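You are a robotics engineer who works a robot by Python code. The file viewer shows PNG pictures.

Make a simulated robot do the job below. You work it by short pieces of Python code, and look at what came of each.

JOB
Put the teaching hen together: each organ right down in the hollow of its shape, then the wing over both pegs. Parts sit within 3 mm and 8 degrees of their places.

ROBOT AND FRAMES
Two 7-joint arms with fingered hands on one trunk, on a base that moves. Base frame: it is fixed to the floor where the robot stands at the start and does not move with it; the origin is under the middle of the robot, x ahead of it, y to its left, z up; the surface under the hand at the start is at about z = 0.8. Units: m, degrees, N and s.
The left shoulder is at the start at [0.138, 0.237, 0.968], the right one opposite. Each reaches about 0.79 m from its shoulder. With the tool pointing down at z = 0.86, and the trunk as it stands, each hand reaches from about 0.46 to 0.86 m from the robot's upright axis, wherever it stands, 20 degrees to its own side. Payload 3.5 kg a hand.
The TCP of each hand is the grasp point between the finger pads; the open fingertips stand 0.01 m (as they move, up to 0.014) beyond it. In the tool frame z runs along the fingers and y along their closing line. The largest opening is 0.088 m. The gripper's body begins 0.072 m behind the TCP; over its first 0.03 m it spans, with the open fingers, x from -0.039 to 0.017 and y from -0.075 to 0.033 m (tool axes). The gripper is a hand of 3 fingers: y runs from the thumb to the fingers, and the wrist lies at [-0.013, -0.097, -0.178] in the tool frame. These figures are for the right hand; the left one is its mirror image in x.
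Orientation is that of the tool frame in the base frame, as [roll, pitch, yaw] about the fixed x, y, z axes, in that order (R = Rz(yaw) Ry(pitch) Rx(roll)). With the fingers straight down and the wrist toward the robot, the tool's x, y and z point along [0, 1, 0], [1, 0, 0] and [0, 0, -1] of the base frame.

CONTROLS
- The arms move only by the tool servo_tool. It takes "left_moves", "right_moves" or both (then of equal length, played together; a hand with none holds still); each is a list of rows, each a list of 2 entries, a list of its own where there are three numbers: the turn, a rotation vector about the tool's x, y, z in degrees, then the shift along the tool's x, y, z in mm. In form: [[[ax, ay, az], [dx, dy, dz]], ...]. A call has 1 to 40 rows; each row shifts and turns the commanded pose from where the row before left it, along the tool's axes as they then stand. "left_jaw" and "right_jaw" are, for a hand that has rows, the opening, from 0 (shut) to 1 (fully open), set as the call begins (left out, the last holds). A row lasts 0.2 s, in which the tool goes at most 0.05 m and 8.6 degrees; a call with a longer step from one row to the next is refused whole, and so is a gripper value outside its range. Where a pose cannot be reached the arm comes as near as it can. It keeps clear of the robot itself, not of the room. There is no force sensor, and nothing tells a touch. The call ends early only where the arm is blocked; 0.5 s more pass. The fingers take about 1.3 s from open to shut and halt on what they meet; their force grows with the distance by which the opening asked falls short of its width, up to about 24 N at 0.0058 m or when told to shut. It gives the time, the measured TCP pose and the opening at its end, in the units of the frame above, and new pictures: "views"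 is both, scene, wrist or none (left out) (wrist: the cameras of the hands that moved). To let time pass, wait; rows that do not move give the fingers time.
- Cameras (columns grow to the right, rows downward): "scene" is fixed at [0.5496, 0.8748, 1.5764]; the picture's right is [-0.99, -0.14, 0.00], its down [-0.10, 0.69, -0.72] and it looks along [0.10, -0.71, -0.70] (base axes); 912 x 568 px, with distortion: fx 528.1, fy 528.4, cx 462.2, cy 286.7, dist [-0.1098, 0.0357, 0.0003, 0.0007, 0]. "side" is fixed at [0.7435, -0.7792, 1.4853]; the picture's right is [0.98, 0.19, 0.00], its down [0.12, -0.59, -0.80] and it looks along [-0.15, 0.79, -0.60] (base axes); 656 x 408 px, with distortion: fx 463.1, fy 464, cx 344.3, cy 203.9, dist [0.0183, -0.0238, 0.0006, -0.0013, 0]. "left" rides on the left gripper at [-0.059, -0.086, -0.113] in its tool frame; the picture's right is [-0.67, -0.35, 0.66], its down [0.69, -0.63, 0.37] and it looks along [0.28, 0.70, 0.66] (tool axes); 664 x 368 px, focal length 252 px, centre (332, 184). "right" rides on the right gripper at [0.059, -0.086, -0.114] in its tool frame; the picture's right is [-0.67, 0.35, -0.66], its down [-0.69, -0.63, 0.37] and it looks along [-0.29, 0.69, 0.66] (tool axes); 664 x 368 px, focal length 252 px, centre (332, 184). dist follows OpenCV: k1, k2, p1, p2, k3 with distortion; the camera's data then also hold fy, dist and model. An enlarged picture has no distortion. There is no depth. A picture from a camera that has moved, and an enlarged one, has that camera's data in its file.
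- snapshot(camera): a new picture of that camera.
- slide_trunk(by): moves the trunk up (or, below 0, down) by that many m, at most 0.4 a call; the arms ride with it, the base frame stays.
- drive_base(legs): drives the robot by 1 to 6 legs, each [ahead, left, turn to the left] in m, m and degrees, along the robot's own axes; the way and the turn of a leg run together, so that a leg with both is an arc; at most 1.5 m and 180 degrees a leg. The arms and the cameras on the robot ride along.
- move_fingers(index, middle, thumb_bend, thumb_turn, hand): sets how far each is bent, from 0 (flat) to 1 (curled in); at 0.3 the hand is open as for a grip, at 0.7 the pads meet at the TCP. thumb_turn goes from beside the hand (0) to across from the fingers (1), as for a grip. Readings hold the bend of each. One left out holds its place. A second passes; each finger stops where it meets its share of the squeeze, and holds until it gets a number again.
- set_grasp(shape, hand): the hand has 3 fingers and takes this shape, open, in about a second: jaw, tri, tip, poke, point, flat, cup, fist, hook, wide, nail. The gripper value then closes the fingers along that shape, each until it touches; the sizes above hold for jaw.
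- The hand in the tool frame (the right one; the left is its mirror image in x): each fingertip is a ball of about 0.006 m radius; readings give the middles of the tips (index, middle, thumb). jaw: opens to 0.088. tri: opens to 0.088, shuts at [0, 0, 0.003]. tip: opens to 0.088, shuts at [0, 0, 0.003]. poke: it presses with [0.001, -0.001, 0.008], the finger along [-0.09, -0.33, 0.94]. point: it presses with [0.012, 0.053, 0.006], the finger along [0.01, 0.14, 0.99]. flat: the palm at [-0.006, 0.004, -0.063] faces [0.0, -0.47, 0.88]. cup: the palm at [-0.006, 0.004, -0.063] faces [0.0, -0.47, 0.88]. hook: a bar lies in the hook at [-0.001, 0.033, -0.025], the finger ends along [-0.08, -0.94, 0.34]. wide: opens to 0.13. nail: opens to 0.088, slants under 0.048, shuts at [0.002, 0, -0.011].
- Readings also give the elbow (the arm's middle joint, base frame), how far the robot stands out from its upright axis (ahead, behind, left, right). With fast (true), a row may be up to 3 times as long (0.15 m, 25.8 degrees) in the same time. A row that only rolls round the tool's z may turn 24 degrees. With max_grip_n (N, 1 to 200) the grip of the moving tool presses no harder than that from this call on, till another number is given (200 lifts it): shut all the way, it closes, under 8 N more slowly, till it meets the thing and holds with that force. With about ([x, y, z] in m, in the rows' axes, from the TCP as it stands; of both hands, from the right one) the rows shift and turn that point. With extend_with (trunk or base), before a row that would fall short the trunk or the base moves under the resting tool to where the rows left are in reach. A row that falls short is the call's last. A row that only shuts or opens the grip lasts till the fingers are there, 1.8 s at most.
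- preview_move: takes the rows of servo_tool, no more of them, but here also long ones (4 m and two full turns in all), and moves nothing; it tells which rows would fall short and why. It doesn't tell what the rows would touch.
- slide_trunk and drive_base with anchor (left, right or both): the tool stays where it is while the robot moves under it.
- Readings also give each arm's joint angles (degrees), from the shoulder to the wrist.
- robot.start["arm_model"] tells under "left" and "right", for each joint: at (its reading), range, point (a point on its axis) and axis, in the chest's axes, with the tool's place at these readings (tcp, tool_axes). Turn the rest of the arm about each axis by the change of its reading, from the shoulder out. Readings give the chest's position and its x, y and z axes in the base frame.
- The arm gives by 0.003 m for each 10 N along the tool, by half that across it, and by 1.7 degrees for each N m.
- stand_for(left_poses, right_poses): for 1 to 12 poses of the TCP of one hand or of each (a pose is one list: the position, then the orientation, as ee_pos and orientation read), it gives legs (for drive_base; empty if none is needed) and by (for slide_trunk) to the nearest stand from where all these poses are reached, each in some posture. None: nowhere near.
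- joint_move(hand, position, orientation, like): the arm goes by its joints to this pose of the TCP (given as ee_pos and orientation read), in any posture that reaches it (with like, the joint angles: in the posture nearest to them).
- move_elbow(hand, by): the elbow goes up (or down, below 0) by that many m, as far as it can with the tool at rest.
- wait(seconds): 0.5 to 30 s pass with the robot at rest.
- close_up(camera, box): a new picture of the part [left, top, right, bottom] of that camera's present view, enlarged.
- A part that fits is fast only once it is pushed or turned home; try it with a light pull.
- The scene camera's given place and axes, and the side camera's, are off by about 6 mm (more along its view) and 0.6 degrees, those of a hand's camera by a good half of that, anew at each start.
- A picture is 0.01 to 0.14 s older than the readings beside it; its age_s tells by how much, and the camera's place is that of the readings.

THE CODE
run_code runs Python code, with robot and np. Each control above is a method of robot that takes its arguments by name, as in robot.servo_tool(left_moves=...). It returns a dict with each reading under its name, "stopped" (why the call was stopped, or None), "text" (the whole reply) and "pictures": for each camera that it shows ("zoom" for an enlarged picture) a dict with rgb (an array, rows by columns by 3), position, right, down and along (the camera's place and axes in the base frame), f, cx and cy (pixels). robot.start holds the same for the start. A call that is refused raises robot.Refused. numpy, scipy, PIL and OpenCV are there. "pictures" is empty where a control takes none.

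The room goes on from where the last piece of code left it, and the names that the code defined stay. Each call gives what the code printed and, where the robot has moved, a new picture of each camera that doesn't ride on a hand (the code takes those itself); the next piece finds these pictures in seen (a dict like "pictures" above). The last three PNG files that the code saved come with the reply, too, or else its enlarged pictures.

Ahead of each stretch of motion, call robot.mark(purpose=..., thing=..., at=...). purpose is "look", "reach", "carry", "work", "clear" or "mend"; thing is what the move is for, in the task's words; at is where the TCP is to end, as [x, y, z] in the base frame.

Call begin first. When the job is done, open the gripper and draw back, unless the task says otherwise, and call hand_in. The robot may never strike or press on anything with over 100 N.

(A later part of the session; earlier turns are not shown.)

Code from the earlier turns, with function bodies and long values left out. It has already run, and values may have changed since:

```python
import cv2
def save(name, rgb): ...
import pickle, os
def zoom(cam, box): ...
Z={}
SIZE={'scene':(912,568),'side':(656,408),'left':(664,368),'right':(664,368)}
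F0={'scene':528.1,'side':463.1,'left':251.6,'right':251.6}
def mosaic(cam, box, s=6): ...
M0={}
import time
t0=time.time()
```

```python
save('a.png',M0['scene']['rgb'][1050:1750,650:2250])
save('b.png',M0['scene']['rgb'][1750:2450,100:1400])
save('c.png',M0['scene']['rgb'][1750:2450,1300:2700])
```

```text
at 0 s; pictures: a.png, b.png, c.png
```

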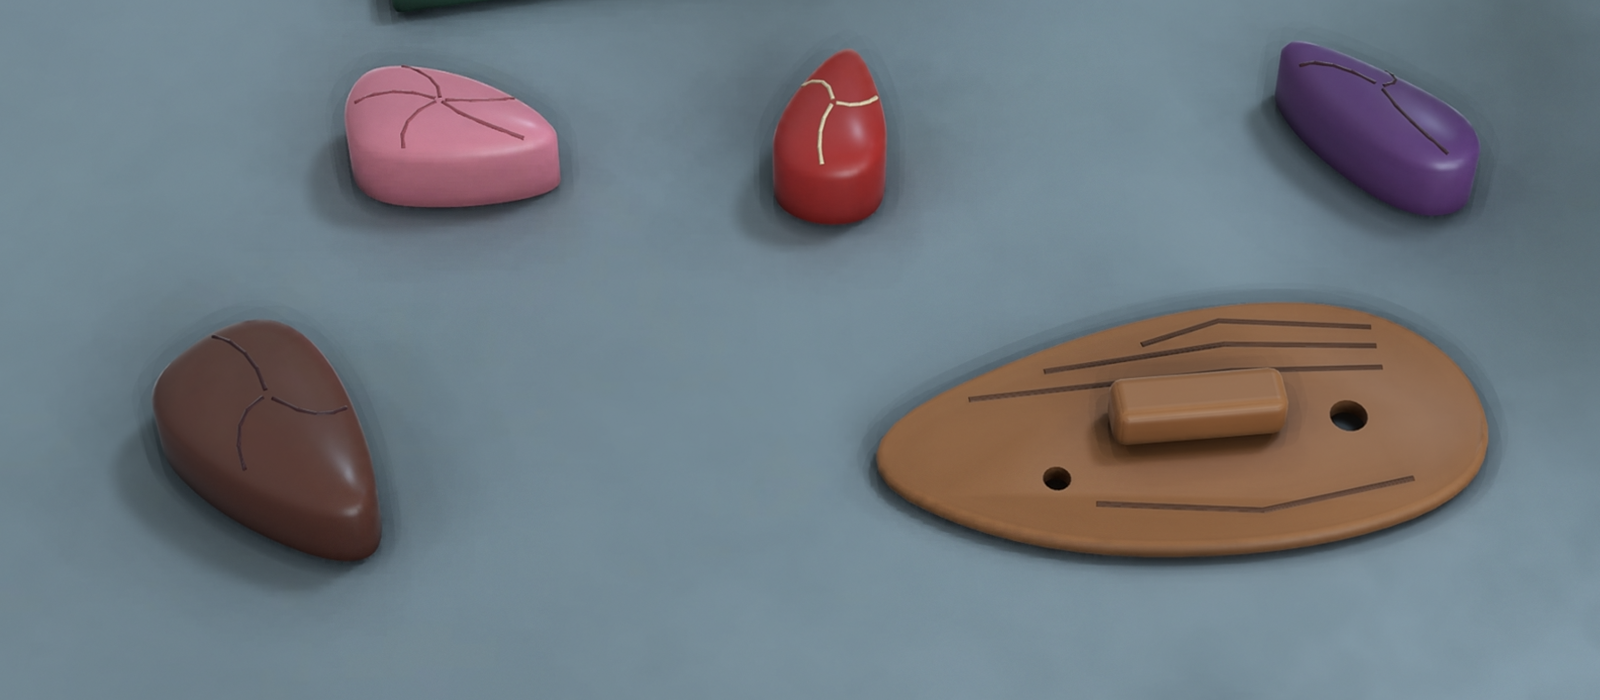

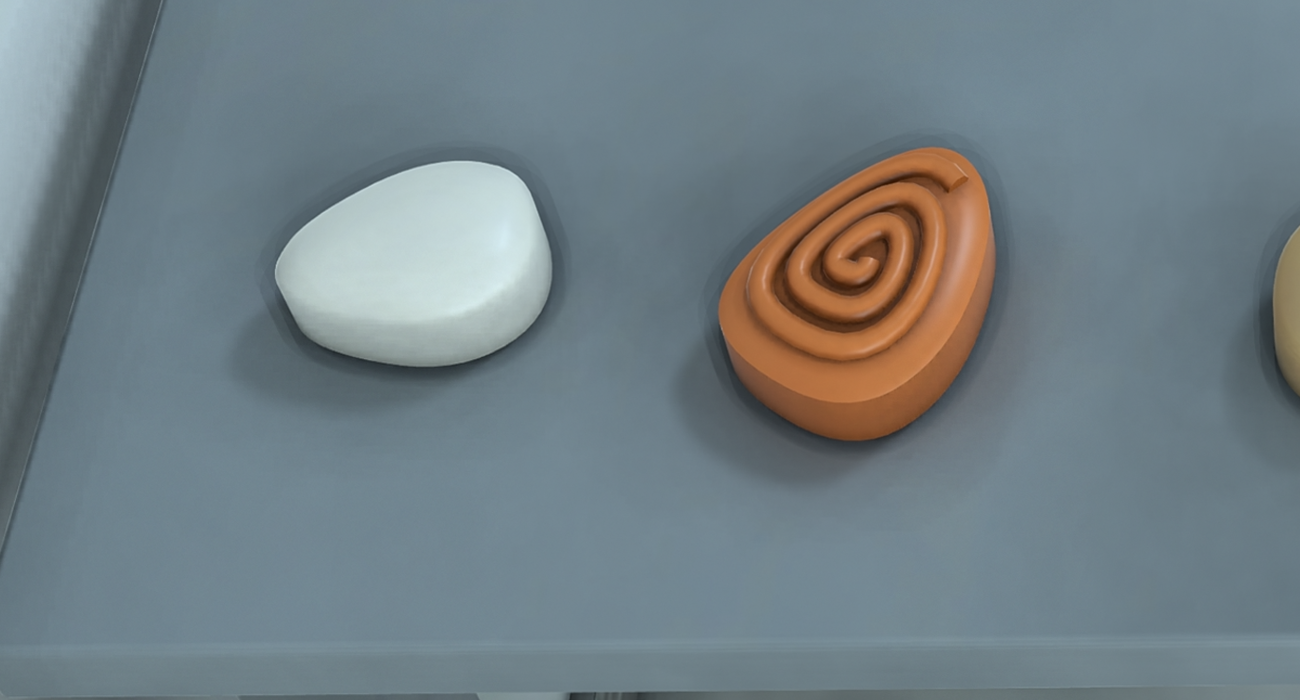

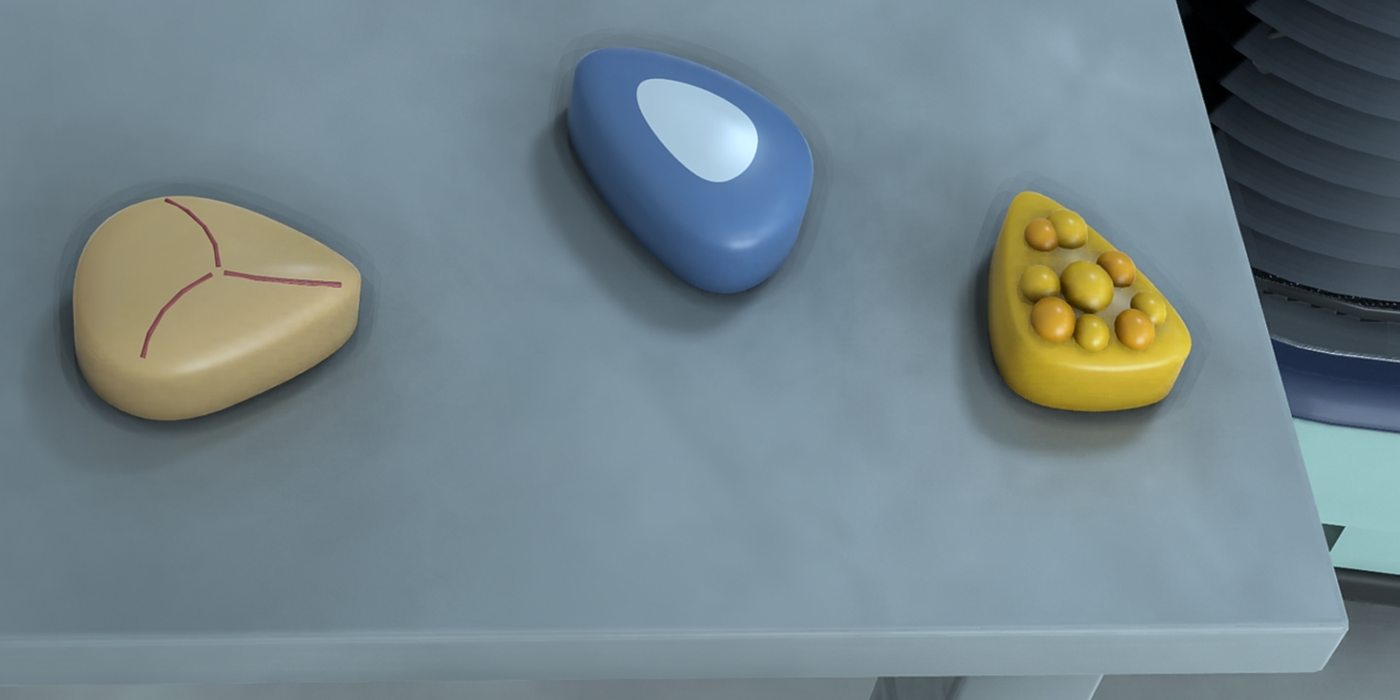

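```python
from scipy.optimize import least_squares
from scipy.spatial.transform import Rotation as Rot
s1=lambda x,y:(x+750,y+100); sa=lambda x,y:(x+650,y+1050); sb=lambda x,y:(x+100,y+1750); sc=lambda x,y:(x+1300,y+1750)
OBS={
'eye':dict(scene=s1(455,723),side=(967,634),left=(796,153),right=(883,394)),
'tail0':dict(scene=s1(469,205),side=(1076,1329),right=(1413,803)),
'tail1':dict(scene=s1(318,205),side=(1304,1342)),
'tail2':dict(scene=s1(305,174),side=(1345,1413)),
'tail3':dict(scene=s1(361,152),side=(1270,1463),right=(1477,779)),
'tail4':dict(scene=s1(436,148),side=(1154,1466),right=(1472,824)),
'lab1':dict(scene=s1(952,113),side=(294,1682),right=(1441,1300)),
'lab2':dict(scene=s1(1007,108),side=(196,1693),right=(1438,1365)),
'lab3':dict(scene=s1(1087,267),side=(183,1301),right=(1210,1324)),
'lab4':dict(scene=s1(1028,274),side=(270,1293)),
'pink':dict(scene=sa(439,100),side=(1016,439),left=(534,417),right=(594,100)),
'red':dict(scene=sa(833,102),side=(721,427),left=(732,518),right=(294,228)),
'purple':dict(scene=sa(1380,86),side=(313,420),left=(1245,738)),
'brown':dict(scene=sa(267,396),side=(1090,303),left=(343,569)),
'tan':dict(scene=sc(219,272),side=(717,115),left=(286,1040)),
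'whb':dict(scene=sa(1349,416),side=(392,339),left=(900,986)),
'whs':dict(scene=sa(1057,478),side=(585,321),left=(655,866)),
'w1':dict(scene=sa(1382,367),side=(362,358),left=(977,972)),
'w2':dict(scene=sa(1376,346),side=(362,368),left=(994,953)),
'w3':dict(scene=sa(1371,327),side=(362,376),left=(1010,935)),
'w4':dict(scene=sa(969,399),side=(636,354),left=(660,777)),
'w5':dict(scene=sa(1044,371),side=(585,365),left=(722,791)),
'w6':dict(scene=sa(1142,345),side=(517,374),left=(806,817)),
'w7':dict(scene=sa(1413,478),side=(364,313),left=(893,1072)),
'w8':dict(scene=sa(1097,504),side=(563,310),left=(660,901)),
'pegb':dict(scene=s1(727,339),side=(711,877),right=(1171,786)),
'pegs':dict(scene=s1(649,215),side=(810,1076),right=(1338,839)),
}
def camR(c):
    R=np.array([c['right'],c['down'],c['along']],float); u,_,vt=np.linalg.svd(R); return u@vt
def proj(c,P):
    P=np.asarray(P,float); q=(P-c['position'])@camR(c).T
    return np.stack([c['f']*q[...,0]/q[...,2]+c['cx'],c['f']*q[...,1]/q[...,2]+c['cy']],-1)
def ray(c,uv):
    uv=np.asarray(uv,float); d=np.stack([(uv[...,0]-c['cx'])/c['f'],(uv[...,1]-c['cy'])/c['f'],np.ones(uv.shape[:-1])],-1)@camR(c)
    return d/np.linalg.norm(d,axis=-1,keepdims=True)
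def onz(c,uv,z):
    d=ray(c,uv); t=(z-c['position'][2])/d[...,2]; return c['position']+d*t[...,None]
def tri(lst):
    A=np.zeros((3,3));b=np.zeros(3)
    for c,uv in lst:
        d=ray(c,uv);Pm=np.eye(3)-np.outer(d,d);A+=Pm;b+=Pm@c['position']
    return np.linalg.solve(A,b)
def adj(c,x):
    d=dict(c);R=camR(c)@Rot.from_rotvec(x[3:6]).as_matrix().T
    d['position']=c['position']+x[:3];d['right'],d['down'],d['along']=R;return d
cams=['scene','side','left','right']; names=list(OBS)
P0=np.array([tri([(M0[c],uv) for c,uv in OBS[n].items()]) for n in names])
def res(x,ret=False):
    C={c:adj(M0[c],x[6*i:6*i+6]) for i,c in enumerate(cams)};P=x[24:].reshape(-1,3);r=[]
    for n,p in zip(names,P):
        for c,uv in OBS[n].items(): r+=list((proj(C[c],p)-np.array(uv)-0.5)/1.0)
    for i,c in enumerate(cams):
        k=1 if i<2 else 0.55
        r+=list(x[6*i:6*i+3]/(0.005*k))+list(x[6*i+3:6*i+6]/np.radians(0.45*k))
    D=dict(zip(names,P))
    for grp in (['lab1','lab2','lab3','lab4'],['tail0','tail1','tail2','tail3','tail4'],['w1','w2','w3','w4','w5','w6','w7','w8'],['pegb','pegs']):
        zz=np.array([D[g][2] for g in grp]); r+=list((zz-zz.mean())/0.0003)
    if ret: return C,D
    return np.array(r)
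sol=least_squares(res,np.r_[np.zeros(24),P0.ravel()],x_scale=0.001)
C0,D0=res(sol.x,True)
np.set_printoptions(precision=4,suppress=True,linewidth=160)
for i,c in enumerate(cams): print(c,sol.x[6*i:6*i+3]*1000,np.degrees(sol.x[6*i+3:6*i+6]))
for n in names: print(n,D0[n],{c:np.round(proj(C0[c],D0[n])-uv-0.5,1).tolist() for c,uv in OBS[n].items()})
```

```text
scene [-4.0404  3.4917  4.8928] [-0.3327 -0.4116 -0.7781]
side [-3.7221  3.8072 -0.5459] [-0.0036  0.0912  0.1377]
left [-1.738  -0.6844  1.4942] [ 0.0891  0.1384 -0.1492]
right [ 4.0862 -1.5236 -2.8092] [-0.007   0.1307  0.1603]
eye [0.7366 0.0782 0.8412] {'scene': [0.9, 0.3], 'side': [0.9, -0.4], 'left': [0.2, 0.3], 'right': [0.5, 0.1]}
tail0 [ 0.7908 -0.2439  0.8413] {'scene': [0.3, -0.3], 'side': [0.4, -0.0], 'right': [-0.6, 0.3]}
tail1 [ 0.8544 -0.236   0.8413] {'scene': [-0.3, -0.0], 'side': [-0.2, 0.0]}
tail2 [ 0.865  -0.2586  0.8413] {'scene': [-0.2, 0.1], 'side': [-0.2, 0.1]}
tail3 [ 0.8445 -0.2792  0.8412] {'scene': [0.5, -0.3], 'side': [0.3, -0.1], 'right': [-0.2, -0.2]}
tail4 [ 0.8134 -0.2864  0.8413] {'scene': [-0.5, -0.6], 'side': [-0.2, 0.1], 'right': [-0.7, -0.0]}
lab1 [ 0.5953 -0.3803  0.8173] {'scene': [-0.4, 0.6], 'side': [-0.2, 0.1], 'right': [0.2, 0.1]}
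lab2 [ 0.5709 -0.3883  0.8173] {'scene': [-0.4, -0.2], 'side': [-0.1, 0.0], 'right': [-0.4, 0.1]}
lab3 [ 0.5297 -0.2656  0.8172] {'scene': [-0.1, -0.5], 'side': [0.0, 0.1], 'right': [-0.5, -0.0]}
lab4 [ 0.5543 -0.2574  0.8171] {'scene': [-0.3, -0.4], 'side': [-0.2, -0.3]}
pink [0.7469 0.227  0.8345] {'scene': [-0.0, -0.5], 'side': [0.6, -0.1], 'left': [0.1, 0.5], 'right': [-0.3, 0.3]}
red [0.623  0.2124 0.8343] {'scene': [0.4, 0.6], 'side': [0.3, -0.2], 'left': [-0.3, -1.0], 'right': [-0.1, 0.3]}
purple [0.4517 0.1836 0.8344] {'scene': [1.1, -0.3], 'side': [1.4, 0.4], 'left': [-0.0, 0.0]}
brown [0.7726 0.3462 0.8342] {'scene': [-0.8, -0.4], 'side': [-1.2, 0.4], 'left': [-0.2, 0.4]}
tan [0.5793 0.4995 0.8337] {'scene': [-0.1, 0.0], 'side': [-0.5, 0.2], 'left': [-0.2, -0.2]}
whb [0.4583 0.2946 0.8091] {'scene': [0.2, -0.2], 'side': [0.7, 0.1], 'left': [0.1, 0.3]}
whs [0.543  0.328  0.8092] {'scene': [-0.1, 0.2], 'side': [0.2, -0.5], 'left': [0.5, -0.0]}
w1 [0.4487 0.2752 0.8092] {'scene': [-0.3, -0.4], 'side': [0.4, 0.4], 'left': [0.1, 0.8]}
w2 [0.4505 0.2675 0.8091] {'scene': [-0.2, -0.1], 'side': [-0.1, -0.2], 'left': [0.0, 0.2]}
w3 [0.452  0.2604 0.8092] {'scene': [-0.3, -0.2], 'side': [-0.6, 0.2], 'left': [-0.3, 0.2]}
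w4 [0.5711 0.3031 0.8092] {'scene': [-0.1, 0.4], 'side': [-0.6, 0.1], 'left': [-0.0, -0.6]}
w5 [0.5496 0.2899 0.8091] {'scene': [-0.1, 0.6], 'side': [-0.7, -0.5], 'left': [0.1, -1.0]}
w6 [0.5209 0.2761 0.8091] {'scene': [-0.3, -0.2], 'side': [-0.3, -0.1], 'left': [-0.0, 0.2]}
w7 [0.4397 0.3147 0.8092] {'scene': [0.3, 0.0], 'side': [0.3, 0.0], 'left': [-0.0, -0.2]}
w8 [0.5309 0.3355 0.8092] {'scene': [-0.2, 0.0], 'side': [-0.2, -0.1], 'left': [0.1, 0.1]}
pegb [ 0.6648 -0.1128  0.8752] {'scene': [0.7, 0.5], 'side': [-0.1, 0.3], 'right': [0.7, -0.8]}
pegs [ 0.7064 -0.1932  0.8752] {'scene': [0.2, 0.9], 'side': [-0.1, -0.1], 'right': [1.2, -0.2]}
at 0 s; pictures: none, as the robot has not moved
```

```python
def ortho(c,x0,x1,y0,y1,z,res=0.0002):
    # picture: right = -y, up = +x (as seen from above, robot at the bottom)
    ys=np.arange(y1,y0,-res); xs=np.arange(x1,x0,-res)
    Y,X=np.meshgrid(ys,xs); uv=proj(c,np.stack([X,Y,np.full_like(X,z)],-1))-0.5
    return cv2.remap(c['rgb'],uv[...,0].astype(np.float32),uv[...,1].astype(np.float32),cv2.INTER_CUBIC)
box=(0.53,0.79,-0.31,0.05)
a=ortho(C0['side'],*box,0.841,0.0003); b=ortho(C0['scene'],*box,0.841,0.0003); c=ortho(C0['right'],*box,0.841,0.0003)
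save('a.png',a); save('b.png',b); 
save('c.png',np.stack([cv2.cvtColor(i,cv2.COLOR_RGB2GRAY) for i in (a,b,b)],-1))
```

```text
at 0 s; pictures: a.png, b.png, c.png
```

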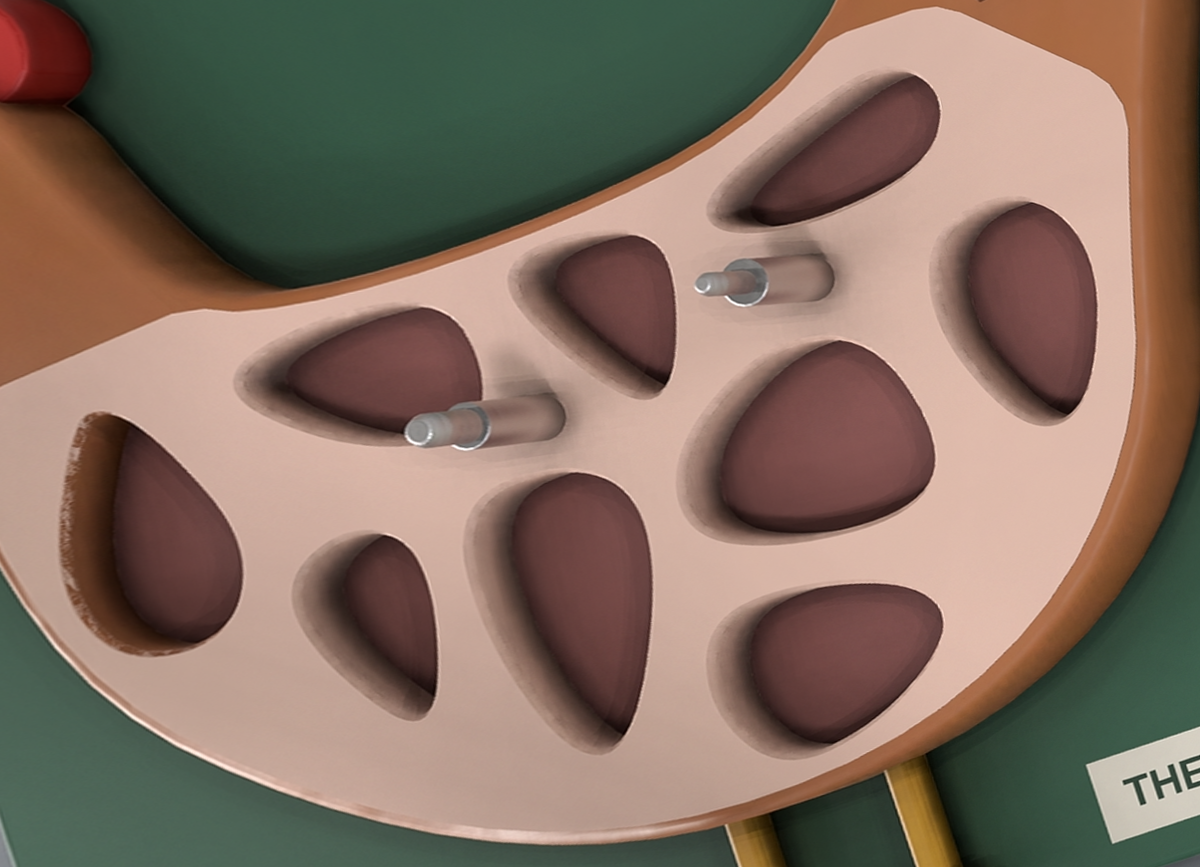

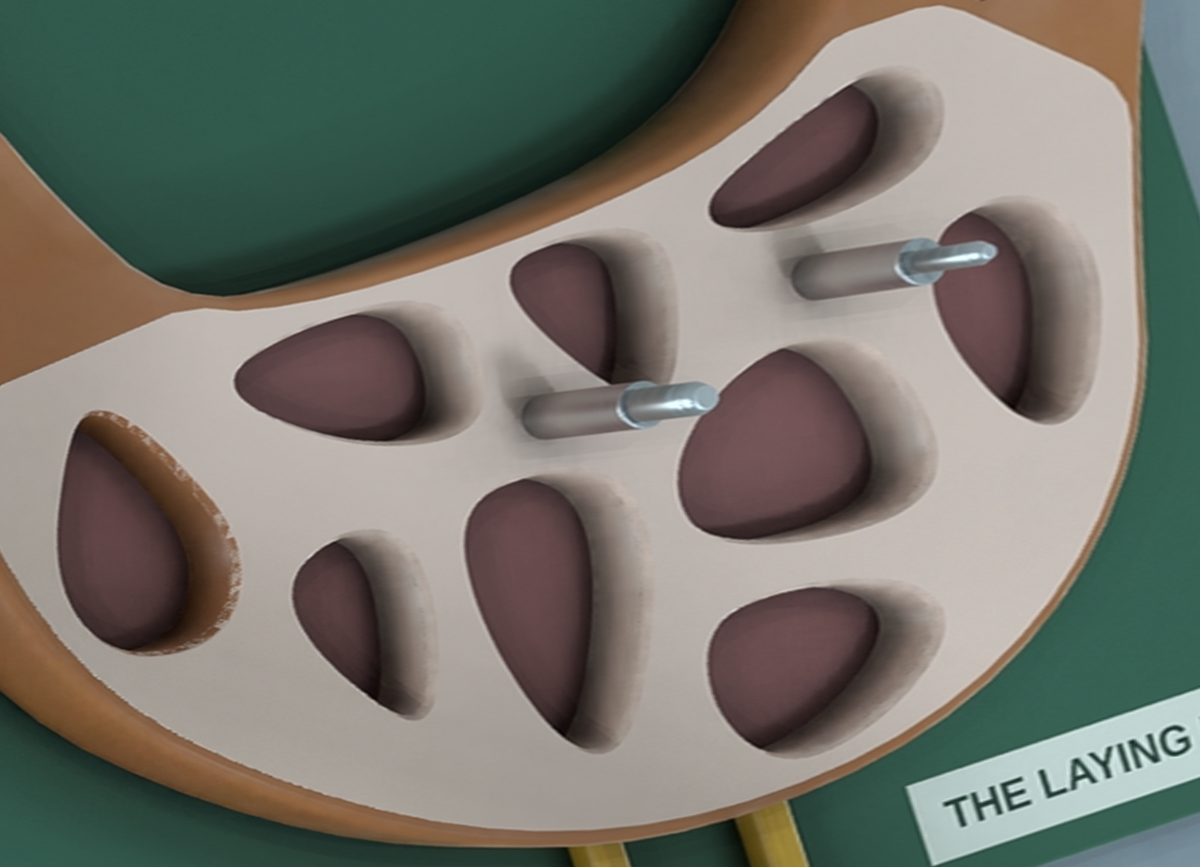

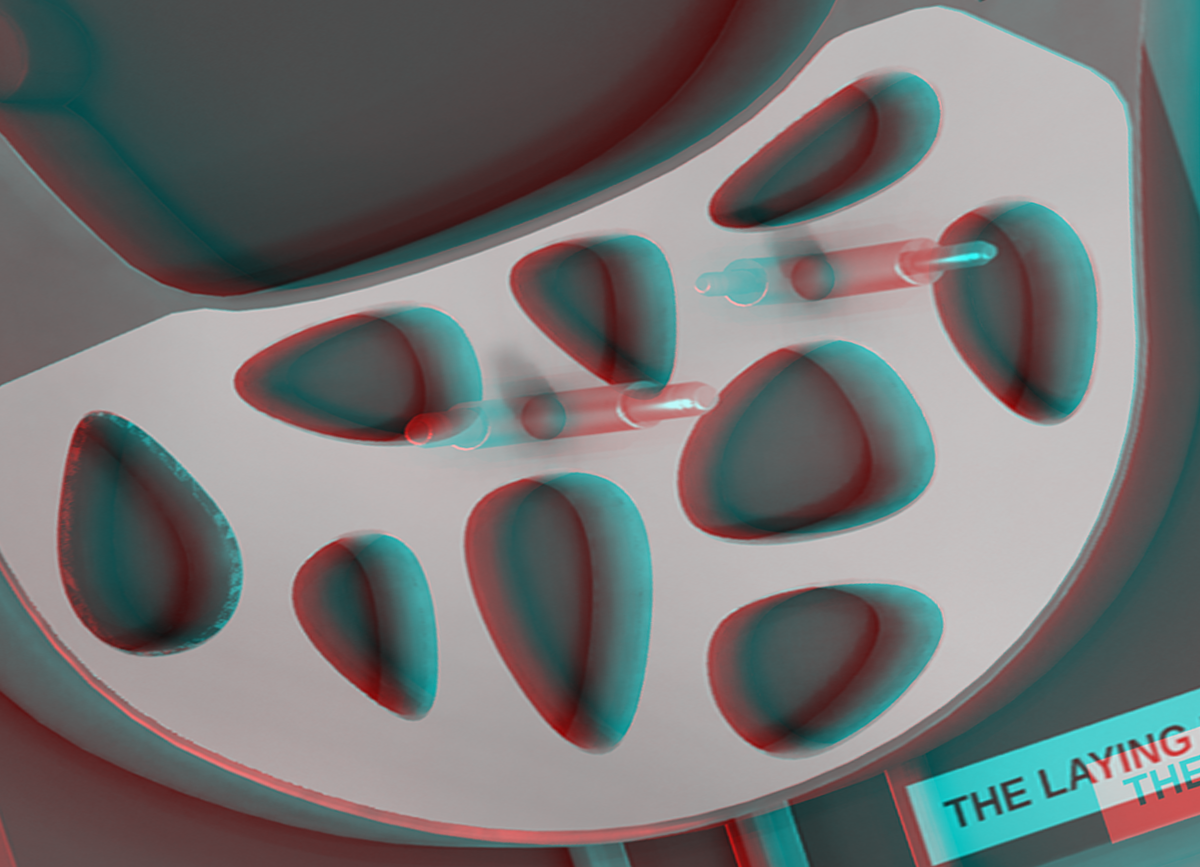

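```python
from scipy import ndimage as ndi
RES=0.0003
def o2w(px,py,box=box,res=RES): return np.stack([box[1]-np.asarray(py)*res, box[3]-np.asarray(px)*res],-1)
def w2o(P,box=box,res=RES): P=np.asarray(P); return np.stack([(box[3]-P[...,1])/res,(box[1]-P[...,0])/res],-1)
seeds={'H1':(150,540),'H2':(370,375),'H3':(605,300),'H4':(830,150),'H5':(370,620),'H6':(560,600),'H7':(810,450),'H8':(1020,305),'H9':(815,660)}
ga=cv2.GaussianBlur(a[...,1].astype(np.float32),(0,0),0.8); gb=cv2.GaussianBlur(b[...,1].astype(np.float32),(0,0),0.8)
pegA=np.zeros(ga.shape,np.uint8); cv2.line(pegA,(425,430),(545,412),1,62); cv2.line(pegA,(710,285),(812,275),1,58)
pegB=np.zeros(ga.shape,np.uint8); cv2.line(pegB,(700,398),(545,417),1,60); cv2.line(pegB,(985,252),(812,277),1,56)
RIM={}
vis=a.copy()
for h,(sx,sy) in seeds.items():
    pts=[]
    for th in np.radians(np.arange(0,360,3)):
        rr=np.arange(20,190,0.25); X=sx+rr*np.cos(th); Y=sy+rr*np.sin(th)
        # the near rim of each camera is a sharp edge
        g,pm=(ga,pegA) if np.cos(th)>0 else (gb,pegB)
        v=ndi.map_coordinates(g,[Y,X],order=1,mode='nearest')
        i=np.argmax(v>140)
        j=slice(max(0,i-12),i+24); d=np.gradient(v)[j]; k=j.start+np.argmax(d)
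        step=v[min(k+8,len(v)-1)]-v[k-8]
        if step>45 and not pm[int(Y[k]),int(X[k])]: pts.append((X[k],Y[k]))
    pts=np.array(pts); RIM[h]=o2w(pts[:,0],pts[:,1])
    for p in pts: cv2.circle(vis,(int(round(p[0])),int(round(p[1]))),1,(0,255,0),-1)
save('a.png',vis)
# silhouettes
ORG={'pink':D0['pink'],'red':D0['red'],'purple':D0['purple'],'brown':D0['brown'],'tan':D0['tan']}
ORG['white']=tri([(C0['scene'],sb(415,240)),(C0['side'],(1225,150))])
ORG['orange']=tri([(C0['scene'],sb(860,262)),(C0['side'],(990,130))])
ORG['blue']=tri([(C0['scene'],sc(700,130)),(C0['side'],(463,143)),(C0['left'],(522,1225))])
ORG['yellow']=tri([(C0['scene'],sc(1086,286)),(C0['side'],(294,106))])
for k,v in ORG.items(): print(k,v)
```

```text
pink [0.7469 0.227  0.8345]
red [0.623  0.2124 0.8343]
purple [0.4517 0.1836 0.8344]
brown [0.7726 0.3462 0.8342]
tan [0.5793 0.4995 0.8337]
white [0.8337 0.5209 0.8287]
orange [0.7179 0.5139 0.8321]
blue [0.4601 0.4437 0.8338]
yellow [0.3639 0.4736 0.8308]
at 0 s; pictures: a.png
```

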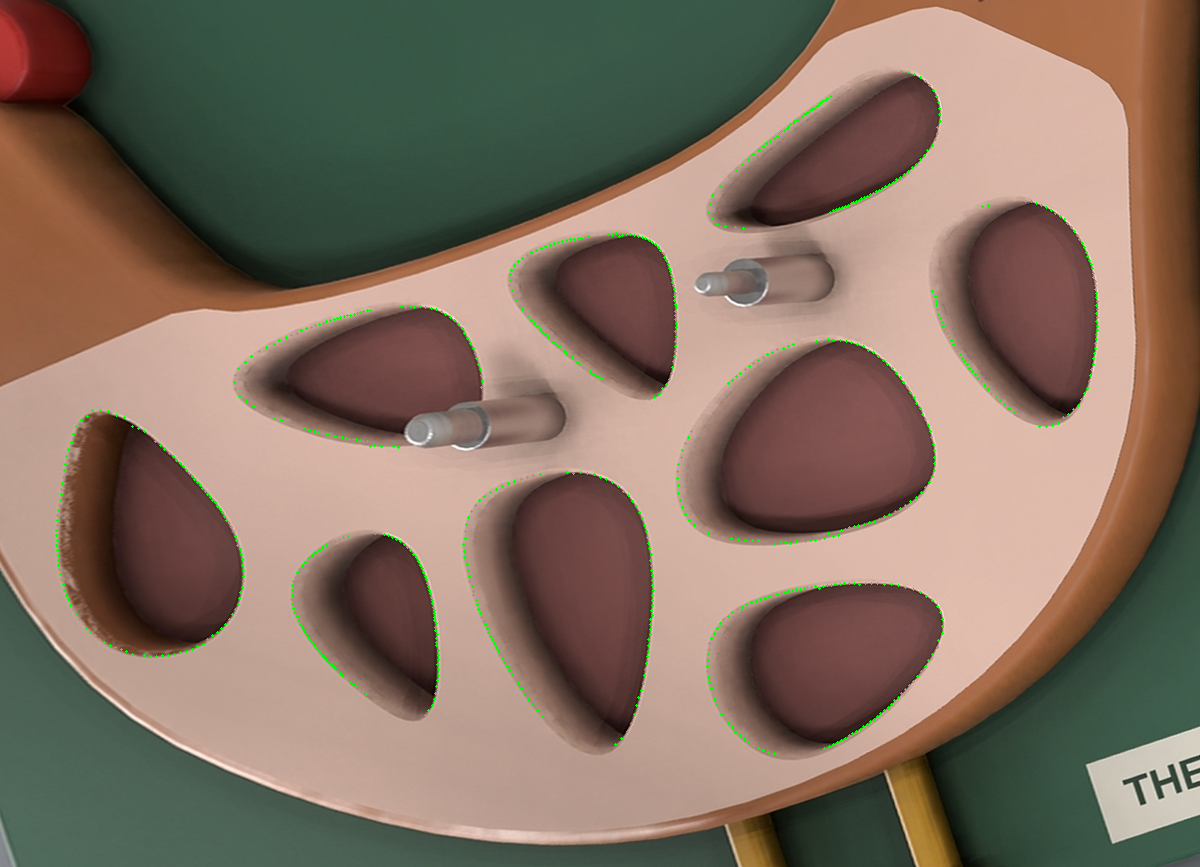

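```python
from scipy.spatial import ConvexHull
vis=a.copy()
RIM={}
for h,(sx,sy) in seeds.items():
    pts=[]
    for th in np.radians(np.arange(0,360,2)):
        rr=np.arange(20,190,0.25); X=sx+rr*np.cos(th); Y=sy+rr*np.sin(th); cand=[]
        for g,pm in ((ga,pegA),(gb,pegB)):
            v=ndi.map_coordinates(g,[Y,X],order=1,mode='nearest')
            i=np.argmax(v>150)
            j=slice(max(0,i-8),i+40); d=np.gradient(v)[j]; k=j.start+np.argmax(d)
            step=v[min(k+8,len(v)-1)]-v[k-8]
            if not pm[int(min(Y[k],866)),int(X[k])] and v[min(k+12,len(v)-1)]>155: cand.append((step,k))
        if cand and max(cand)[0]>15:
            k=max(cand)[1]; pts.append((X[k],Y[k]))
    pts=np.array(pts); RIM[h]=o2w(pts[:,0],pts[:,1])
    for p in pts: cv2.circle(vis,(int(round(p[0])),int(round(p[1]))),1,(0,255,0),-1)
def fourier(th,n): return np.stack([np.ones_like(th)]+[f(k*th) for k in range(1,n+1) for f in (np.cos,np.sin)],-1)
def centroid(P):
    x,y=P[:,0],P[:,1];x2,y2=np.roll(x,-1),np.roll(y,-1);cr=x*y2-x2*y;A=cr.sum()/2
    return np.array([((x+x2)*cr).sum(),((y+y2)*cr).sum()])/(6*A),abs(A)
HOL={}
TH=np.radians(np.arange(0,360,2.0))
for h,P in RIM.items():
    c,_=centroid(P[ConvexHull(P).vertices]); q=P-c; th=np.arctan2(q[:,1],q[:,0]); r=np.hypot(*q.T)
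    s=least_squares(lambda w: np.r_[(1/(fourier(th,10)@w)-r)*1000, w[1:]*np.repeat(np.arange(1,11),2)**2*0.004],np.r_[1/r.mean(),np.zeros(20)],loss='soft_l1',f_scale=0.15)
    rr=1/(fourier(TH,10)@s.x); O=c+np.stack([rr*np.cos(TH),rr*np.sin(TH)],-1); HOL[h]=O
    cv2.polylines(vis,[np.round(w2o(O)*8).astype(np.int32)],True,(0,0,255),1,cv2.LINE_AA,3)
    c,A=centroid(O); wd=np.ptp(O@np.array([np.cos(TH),np.sin(TH)]),axis=0)
    print(h,c,'area',round(A*1e6),'len %.1f wid %.1f'%(wd.max()*1e3,wd.min()*1e3), len(P))
save('a.png',vis)
def crop(c,P,r):
    uv=proj(c,P); d=np.linalg.norm(P-c['position']); R=int(r*c['f']/d*1.0)
    x0,y0=max(0,int(uv[0]-R)),max(0,int(uv[1]-R)); return c['rgb'][y0:int(uv[1]+R),x0:int(uv[0]+R)],(x0,y0)
def seg_organ(c,P,name,r=0.062):
    im,off=crop(c,P-np.array([0,0,0.014]),r)
    lab=cv2.cvtColor(cv2.GaussianBlur(im,(0,0),0.7).astype(np.float32)/255,cv2.COLOR_RGB2Lab)
    bord=np.r_[lab[3],lab[-4],lab[:,3],lab[:,-4]]; bg=np.median(bord,0)
    if name=='white': sc_=(lab[...,0]-bg[0])/10; thr=0.6
    else: sc_=np.hypot(lab[...,1]-bg[1],lab[...,2]-bg[2])/10; thr={'brown':0.8,'tan':1.1,'blue':1.1}.get(name,1.5)
    m=ndi.binary_fill_holes(ndi.binary_opening(sc_>thr,iterations=2)); L,n=ndi.label(m)
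    u=(proj(c,P-np.array([0,0,0.008]))-off).astype(int); m=L==L[u[1],u[0]]
    ct=max(cv2.findContours(m.astype(np.uint8),cv2.RETR_EXTERNAL,cv2.CHAIN_APPROX_NONE)[0],key=len)[:,0]
    return ct+np.array(off)+0.5,im,off
views={'pink':cams,'red':cams,'purple':cams[:3],'brown':cams[:3],'tan':cams[:2],'white':cams[:2],'orange':cams[:3],'blue':cams[:3],'yellow':cams[:2]}
SIL={}; tiles=[]
for n in views:
    for cn in views[n]:
        ct,im,off=seg_organ(C0[cn],ORG[n],n,0.062 if cn in('scene','side') else 0.08); SIL[n,cn]=ct
        k=260/max(im.shape[:2]); t=np.zeros((260,260,3),np.uint8); ii=cv2.resize(im,None,fx=k,fy=k,interpolation=cv2.INTER_AREA)[:260,:260]; t[:ii.shape[0],:ii.shape[1]]=ii
        cv2.polylines(t,[np.round(((ct-off)*k-0.5)*8).astype(np.int32)],True,(0,255,0),1,cv2.LINE_AA,3); tiles.append(t)
while len(tiles)%7: tiles.append(np.zeros_like(tiles[0]))
save('b.png',np.vstack([np.hstack(tiles[i:i+7]) for i in range(0,len(tiles),7)]))
```

```text
H1 [0.6271 0.0074] area 3009 len 76.8 wid 53.4 180
H2 [ 0.6767 -0.0611] area 2336 len 74.8 wid 41.5 175
H3 [ 0.6977 -0.1314] area 1766 len 58.2 wid 42.1 179
H4 [ 0.7434 -0.1997] area 1924 len 76.7 wid 31.9 171
H5 [ 0.6042 -0.0617] area 1744 len 59.4 wid 40.1 180
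H6 [ 0.6104 -0.1199] area 3564 len 85.7 wid 54.9 178
H7 [ 0.6556 -0.192 ] area 3570 len 78.0 wid 58.4 178
H8 [ 0.6981 -0.2559] area 2508 len 68.4 wid 47.9 177
H9 [ 0.5912 -0.1957] area 2727 len 72.7 wid 49.7 180
at 0 s; pictures: a.png, b.png
```

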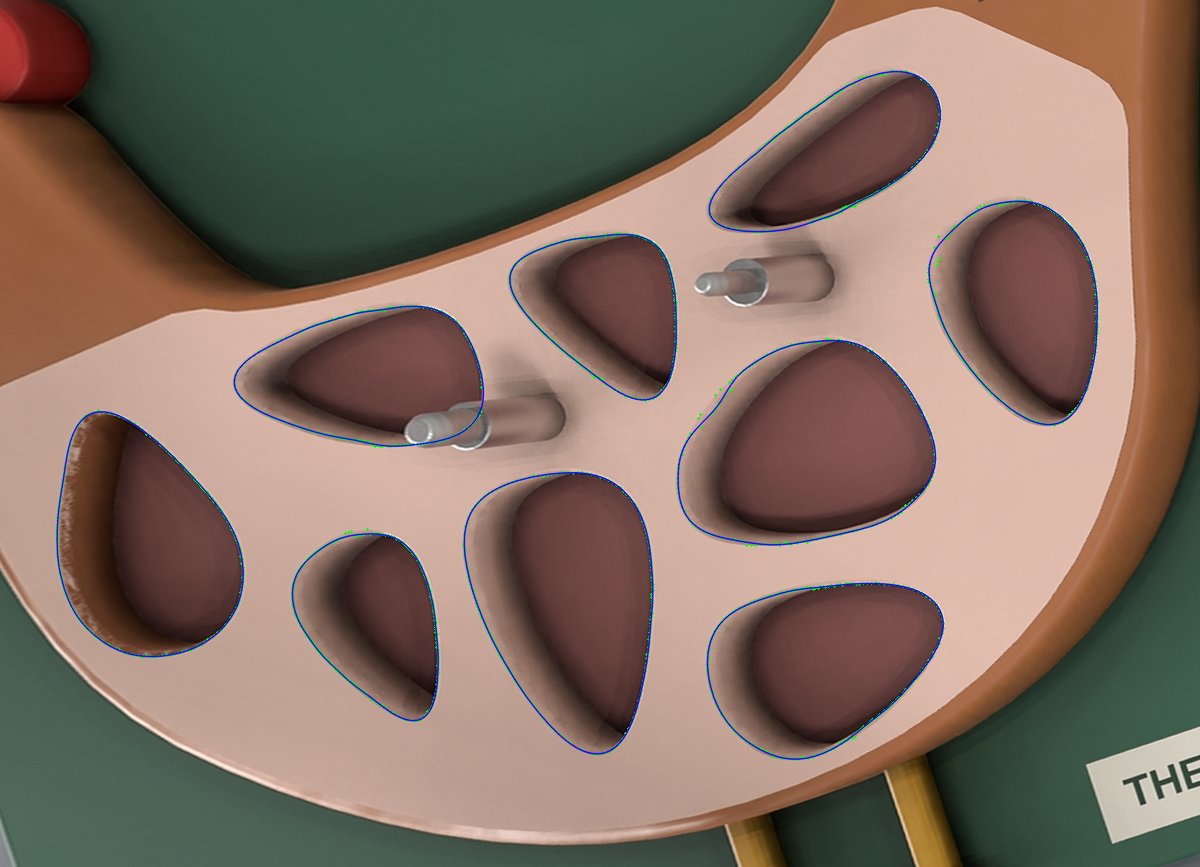

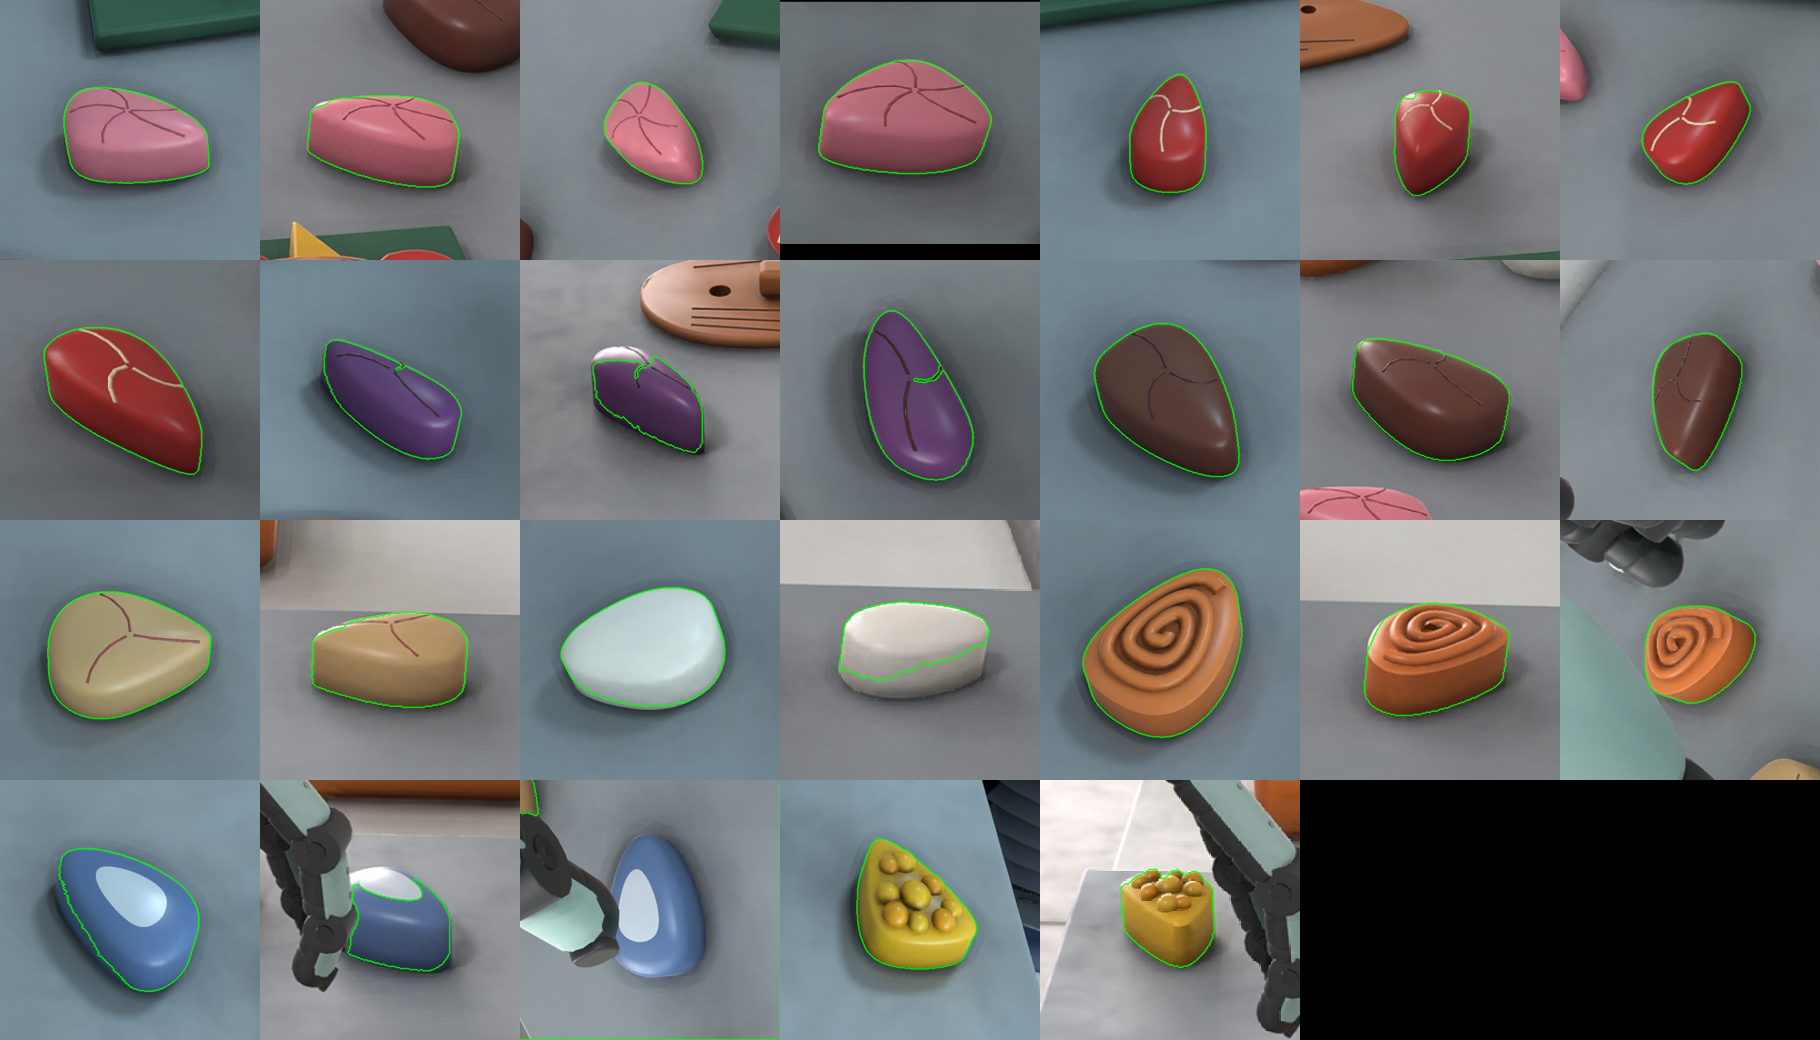

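```python
def R2(a): return np.array([[np.cos(a),-np.sin(a)],[np.sin(a),np.cos(a)]])
HC={};HS={}
for h,O in HOL.items():
    O=O[ConvexHull(O).vertices]; c,_=centroid(O); HC[h]=c; HS[h]=O-c
def planes(c,ct,n=72):
    # tangent planes of the silhouette: outward normals
    out=[];pts=[]
    for t in np.linspace(0,2*np.pi,n,endpoint=False):
        e=np.array([np.cos(t),np.sin(t)]); i=np.argmax(ct@e); p=ct[i]+e*0.4; g=np.array([-e[1],e[0]])
        r1,r2=ray(c,p+g*20),ray(c,p-g*20); nn=np.cross(r1,r2); nn/=np.linalg.norm(nn)
        if nn@ray(c,p+e*20)<0: nn=-nn
        out.append(np.r_[nn,nn@c['position']]); pts.append(p)
    return np.array(out),np.array(pts)
def supp(S,n,d,z0,z1,z2):
    nxy=np.hypot(n[:,0],n[:,1]); h2=(n[:,:2]@S.T).max(1)-d*nxy; nz=n[:,2]
    return np.where(nz>0, z1*nz+np.sqrt(h2**2+((z2-z1)*nz)**2), h2+z0*nz)
good={'pink':cams,'red':cams,'purple':['scene','left'],'brown':cams[:3],'tan':cams[:2],'white':['scene'],'orange':cams[:3],'blue':['scene'],'yellow':cams[:2]}
PL={n:np.vstack([planes(C0[c],SIL[n,c])[0] for c in good[n]]) for n in good}
def fit_org(n,h,a0,free=False,z=(0.8035,0.823,0.8335),d0=0.003):
    pl=PL[n]
    def f(x):
        nn=pl[:,:3].copy(); nn[:,:2]=nn[:,:2]@R2(x[2])
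        zz=x[4:7] if free else z
        r=(supp(HS[h],nn,x[3],*zz)+pl[:,:2]@x[:2]-pl[:,3])*1000
        return np.r_[r,(x[3]-d0)*1000*(0.3 if free else 3)] if not free else np.r_[r,(x[3]-d0)*300,(x[4:7]-z)*300]
    x0=np.r_[ORG[n][:2],a0,d0]
    if free: x0=np.r_[x0,z]
    s=least_squares(f,x0,x_scale=np.r_[1e-3,1e-3,0.03,[1e-3]*(len(x0)-3)],loss='soft_l1',f_scale=0.5)
    return np.sqrt(np.mean(s.fun**2)),s.x
BEST={}
for n in good:
    rs=[]
    for h in HOL:
        rr=sorted([fit_org(n,h,a0) for a0 in np.radians(np.arange(0,360,40))],key=lambda t:t[0]); rs.append((rr[0][0],h,rr[0][1]))
    rs.sort(key=lambda t:t[0]); BEST[n]=rs[0]
    print(n,[(h,round(e,2),round((np.degrees(x[2])+180)%360-180),round(x[3]*1e3,1)) for e,h,x in rs[:3]])
    e,x=fit_org(n,rs[0][1],rs[0][2][2],True); print('    free',round(e,2),x[:2],round((np.degrees(x[2])+180)%360-180,1),x[3:]*1000)
```

```text
pink [('H2', np.float64(0.74), 84, np.float64(1.7)), ('H9', np.float64(1.39), -117, np.float64(2.4)), ('H6', np.float64(1.41), -18, np.float64(7.7))]
    free 0.41 [0.7477 0.2271] 83.6 [  2.0212 803.9011 824.7145 835.3849]
red [('H5', np.float64(0.59), 60, np.float64(1.8)), ('H8', np.float64(0.78), 69, np.float64(6.1)), ('H9', np.float64(1.08), -25, np.float64(7.5))]
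    free 0.3 [0.6228 0.2123] 60.5 [  2.1828 803.4413 825.6468 833.2241]
purple [('H4', np.float64(0.58), -155, np.float64(1.7)), ('H2', np.float64(2.21), -126, np.float64(2.7)), ('H6', np.float64(2.81), 129, np.float64(8.7))]
    free 0.38 [0.4503 0.1851] -154.6 [  2.0039 803.8468 825.3179 832.9359]
brown [('H6', np.float64(0.64), -54, np.float64(1.9)), ('H2', np.float64(1.69), 48, np.float64(-4.3)), ('H1', np.float64(1.77), 118, np.float64(-2.1))]
    free 0.4 [0.7727 0.3469] -53.3 [  2.2313 803.4428 825.1814 832.8952]
tan [('H1', np.float64(0.44), 169, np.float64(1.8)), ('H9', np.float64(1.03), -101, np.float64(0.3)), ('H8', np.float64(1.44), -7, np.float64(-1.6))]
    free 0.24 [0.5833 0.4989] 169.0 [  1.8303 803.6047 823.0071 834.8297]
white [('H9', np.float64(0.57), 85, np.float64(3.2)), ('H8', np.float64(0.65), 178, np.float64(1.6)), ('H1', np.float64(0.97), -5, np.float64(4.9))]
    free 0.55 [0.8342 0.5191] 84.2 [  3.0686 803.1772 820.7606 835.0506]
orange [('H7', np.float64(0.52), 127, np.float64(1.4)), ('H9', np.float64(1.48), -53, np.float64(-2.6)), ('H8', np.float64(1.69), 41, np.float64(-4.1))]
    free 0.4 [0.7188 0.5134] 126.7 [  1.4529 803.4838 823.6538 832.2501]
blue [('H9', np.float64(0.68), 30, np.float64(2.3)), ('H1', np.float64(1.06), -59, np.float64(3.8)), ('H2', np.float64(1.53), -129, np.float64(1.9))]
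    free 0.59 [0.4597 0.4435] 29.3 [  1.9368 805.1722 822.6802 833.2923]
yellow [('H3', np.float64(0.68), 86, np.float64(1.6)), ('H5', np.float64(1.74), 92, np.float64(0.7)), ('H8', np.float64(1.91), 100, np.float64(4.6))]
    free 0.51 [0.3643 0.4722] 86.5 [  1.6026 803.0901 821.7491 835.5263]
at 0 s; pictures: none, as the robot has not moved
```

```python
MATCH={'pink':'H2','red':'H5','purple':'H4','brown':'H6','tan':'H1','white':'H8','orange':'H7','blue':'H9','yellow':'H3'}
# floor edges of the hollows (far side), from the top views
def floor_pts(img,c,h,sgn):
    g=cv2.GaussianBlur(img.astype(np.float32),(0,0),0.8); q=g[...,1]/g[...,0]
    O=w2o(HS[h]+HC[h]); cen=O.mean(0); out=[]
    for y in np.arange(int(O[:,1].min()+0.25*np.ptp(O[:,1])),int(O[:,1].min()+0.75*np.ptp(O[:,1])),3):
        m=np.zeros(q.shape,np.uint8); cv2.fillPoly(m,[O.astype(np.int32)],1); xs=np.where(m[y])[0]
        xs=xs[20:90] if sgn>0 else xs[::-1][30:100]
        d=np.gradient(q[y,xs]); x=xs[np.argmin(d)]; out.append(o2w(x,y))
    return np.c_[np.array(out),np.full(len(out),0.841)]
def sdist(S,p):
    E=np.roll(S,-1,0)-S; N=np.c_[E[:,1],-E[:,0]]/np.linalg.norm(E,axis=1)[:,None]
    return (p@N.T-(N*S).sum(1)).max(1)
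for h in ['H2','H5','H6','H7','H8','H9']:
    A=[(C0['side'],floor_pts(a,C0['side'],h,1)),(C0['scene'],floor_pts(b,C0['scene'],h,-1))]
    def f(x):
        r=[]
        for c,P in A:
            Q=onz(c,proj(c,P),x[0]); r+=list((sdist(HS[h],Q[:,:2]-HC[h])+x[1])*1000)
        return np.array(r)
    s=least_squares(f,[0.828,0.001],x_scale=1e-3,loss='cauchy',f_scale=0.2); print(h,s.x*1000,np.median(abs(s.fun)))
print('table', onz(C0['side'],[(219,93),(1371,121),(5,752),(1646,820)],0.8035), onz(C0['scene'],[sc(1348,628),s1(1270,5),sb(0,570),sb(160,0)],0.8035))
# handle and pegs
def show(lst,name,h=420):
    ims=[]
    for c,P,r in lst:
        im,off=crop(c,np.array(P),r); k=h/im.shape[0]; ims.append(cv2.resize(im,None,fx=k,fy=k,interpolation=cv2.INTER_CUBIC)[:h]); print(c['cam'],off,round(k,3),ims[-1].shape)
    save(name,np.hstack(ims))
show([(C0[c],[0.5,0.305,0.815],0.04) for c in cams[:3]],'a.png',500)
show([(C0[c],list(D0[p][:2])+[0.858],0.024) for p in('pegb','pegs') for c in cams[:2]],'b.png')
```

```text
H2 [828.3638   0.9894] 0.15249759182226102
H5 [827.3967   0.0389] 0.1031890586998501
H6 [827.9004   0.4349] 0.1088885938321793
H7 [827.9244  -0.0475] 0.2762235530879318
H8 [828.987    1.0093] 0.2394178202922289
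H9 [828.7646   1.3311] 0.14604486597810662
table [[ 0.3034  0.5331  0.8035]
 [ 0.9136  0.6192  0.8035]
 [ 0.3814 -0.017   0.8035]
 [ 0.9902  0.0632  0.8035]] [[ 0.3034  0.5389  0.8035]
 [ 0.451  -0.5205  0.8035]
 [ 0.9141  0.6044  0.8035]
 [ 0.9379  0.4492  0.8035]]
scene (1727, 1336) 1.894 (500, 500, 3)
side (400, 241) 2.941 (500, 500, 3)
left (679, 809) 2.551 (500, 500, 3)
scene (1417, 415) 3.443 (420, 420, 3)
side (637, 844) 2.917 (420, 420, 3)
scene (1342, 294) 3.621 (420, 420, 3)
side (730, 1039) 2.727 (420, 420, 3)
at 0 s; pictures: a.png, b.png
```

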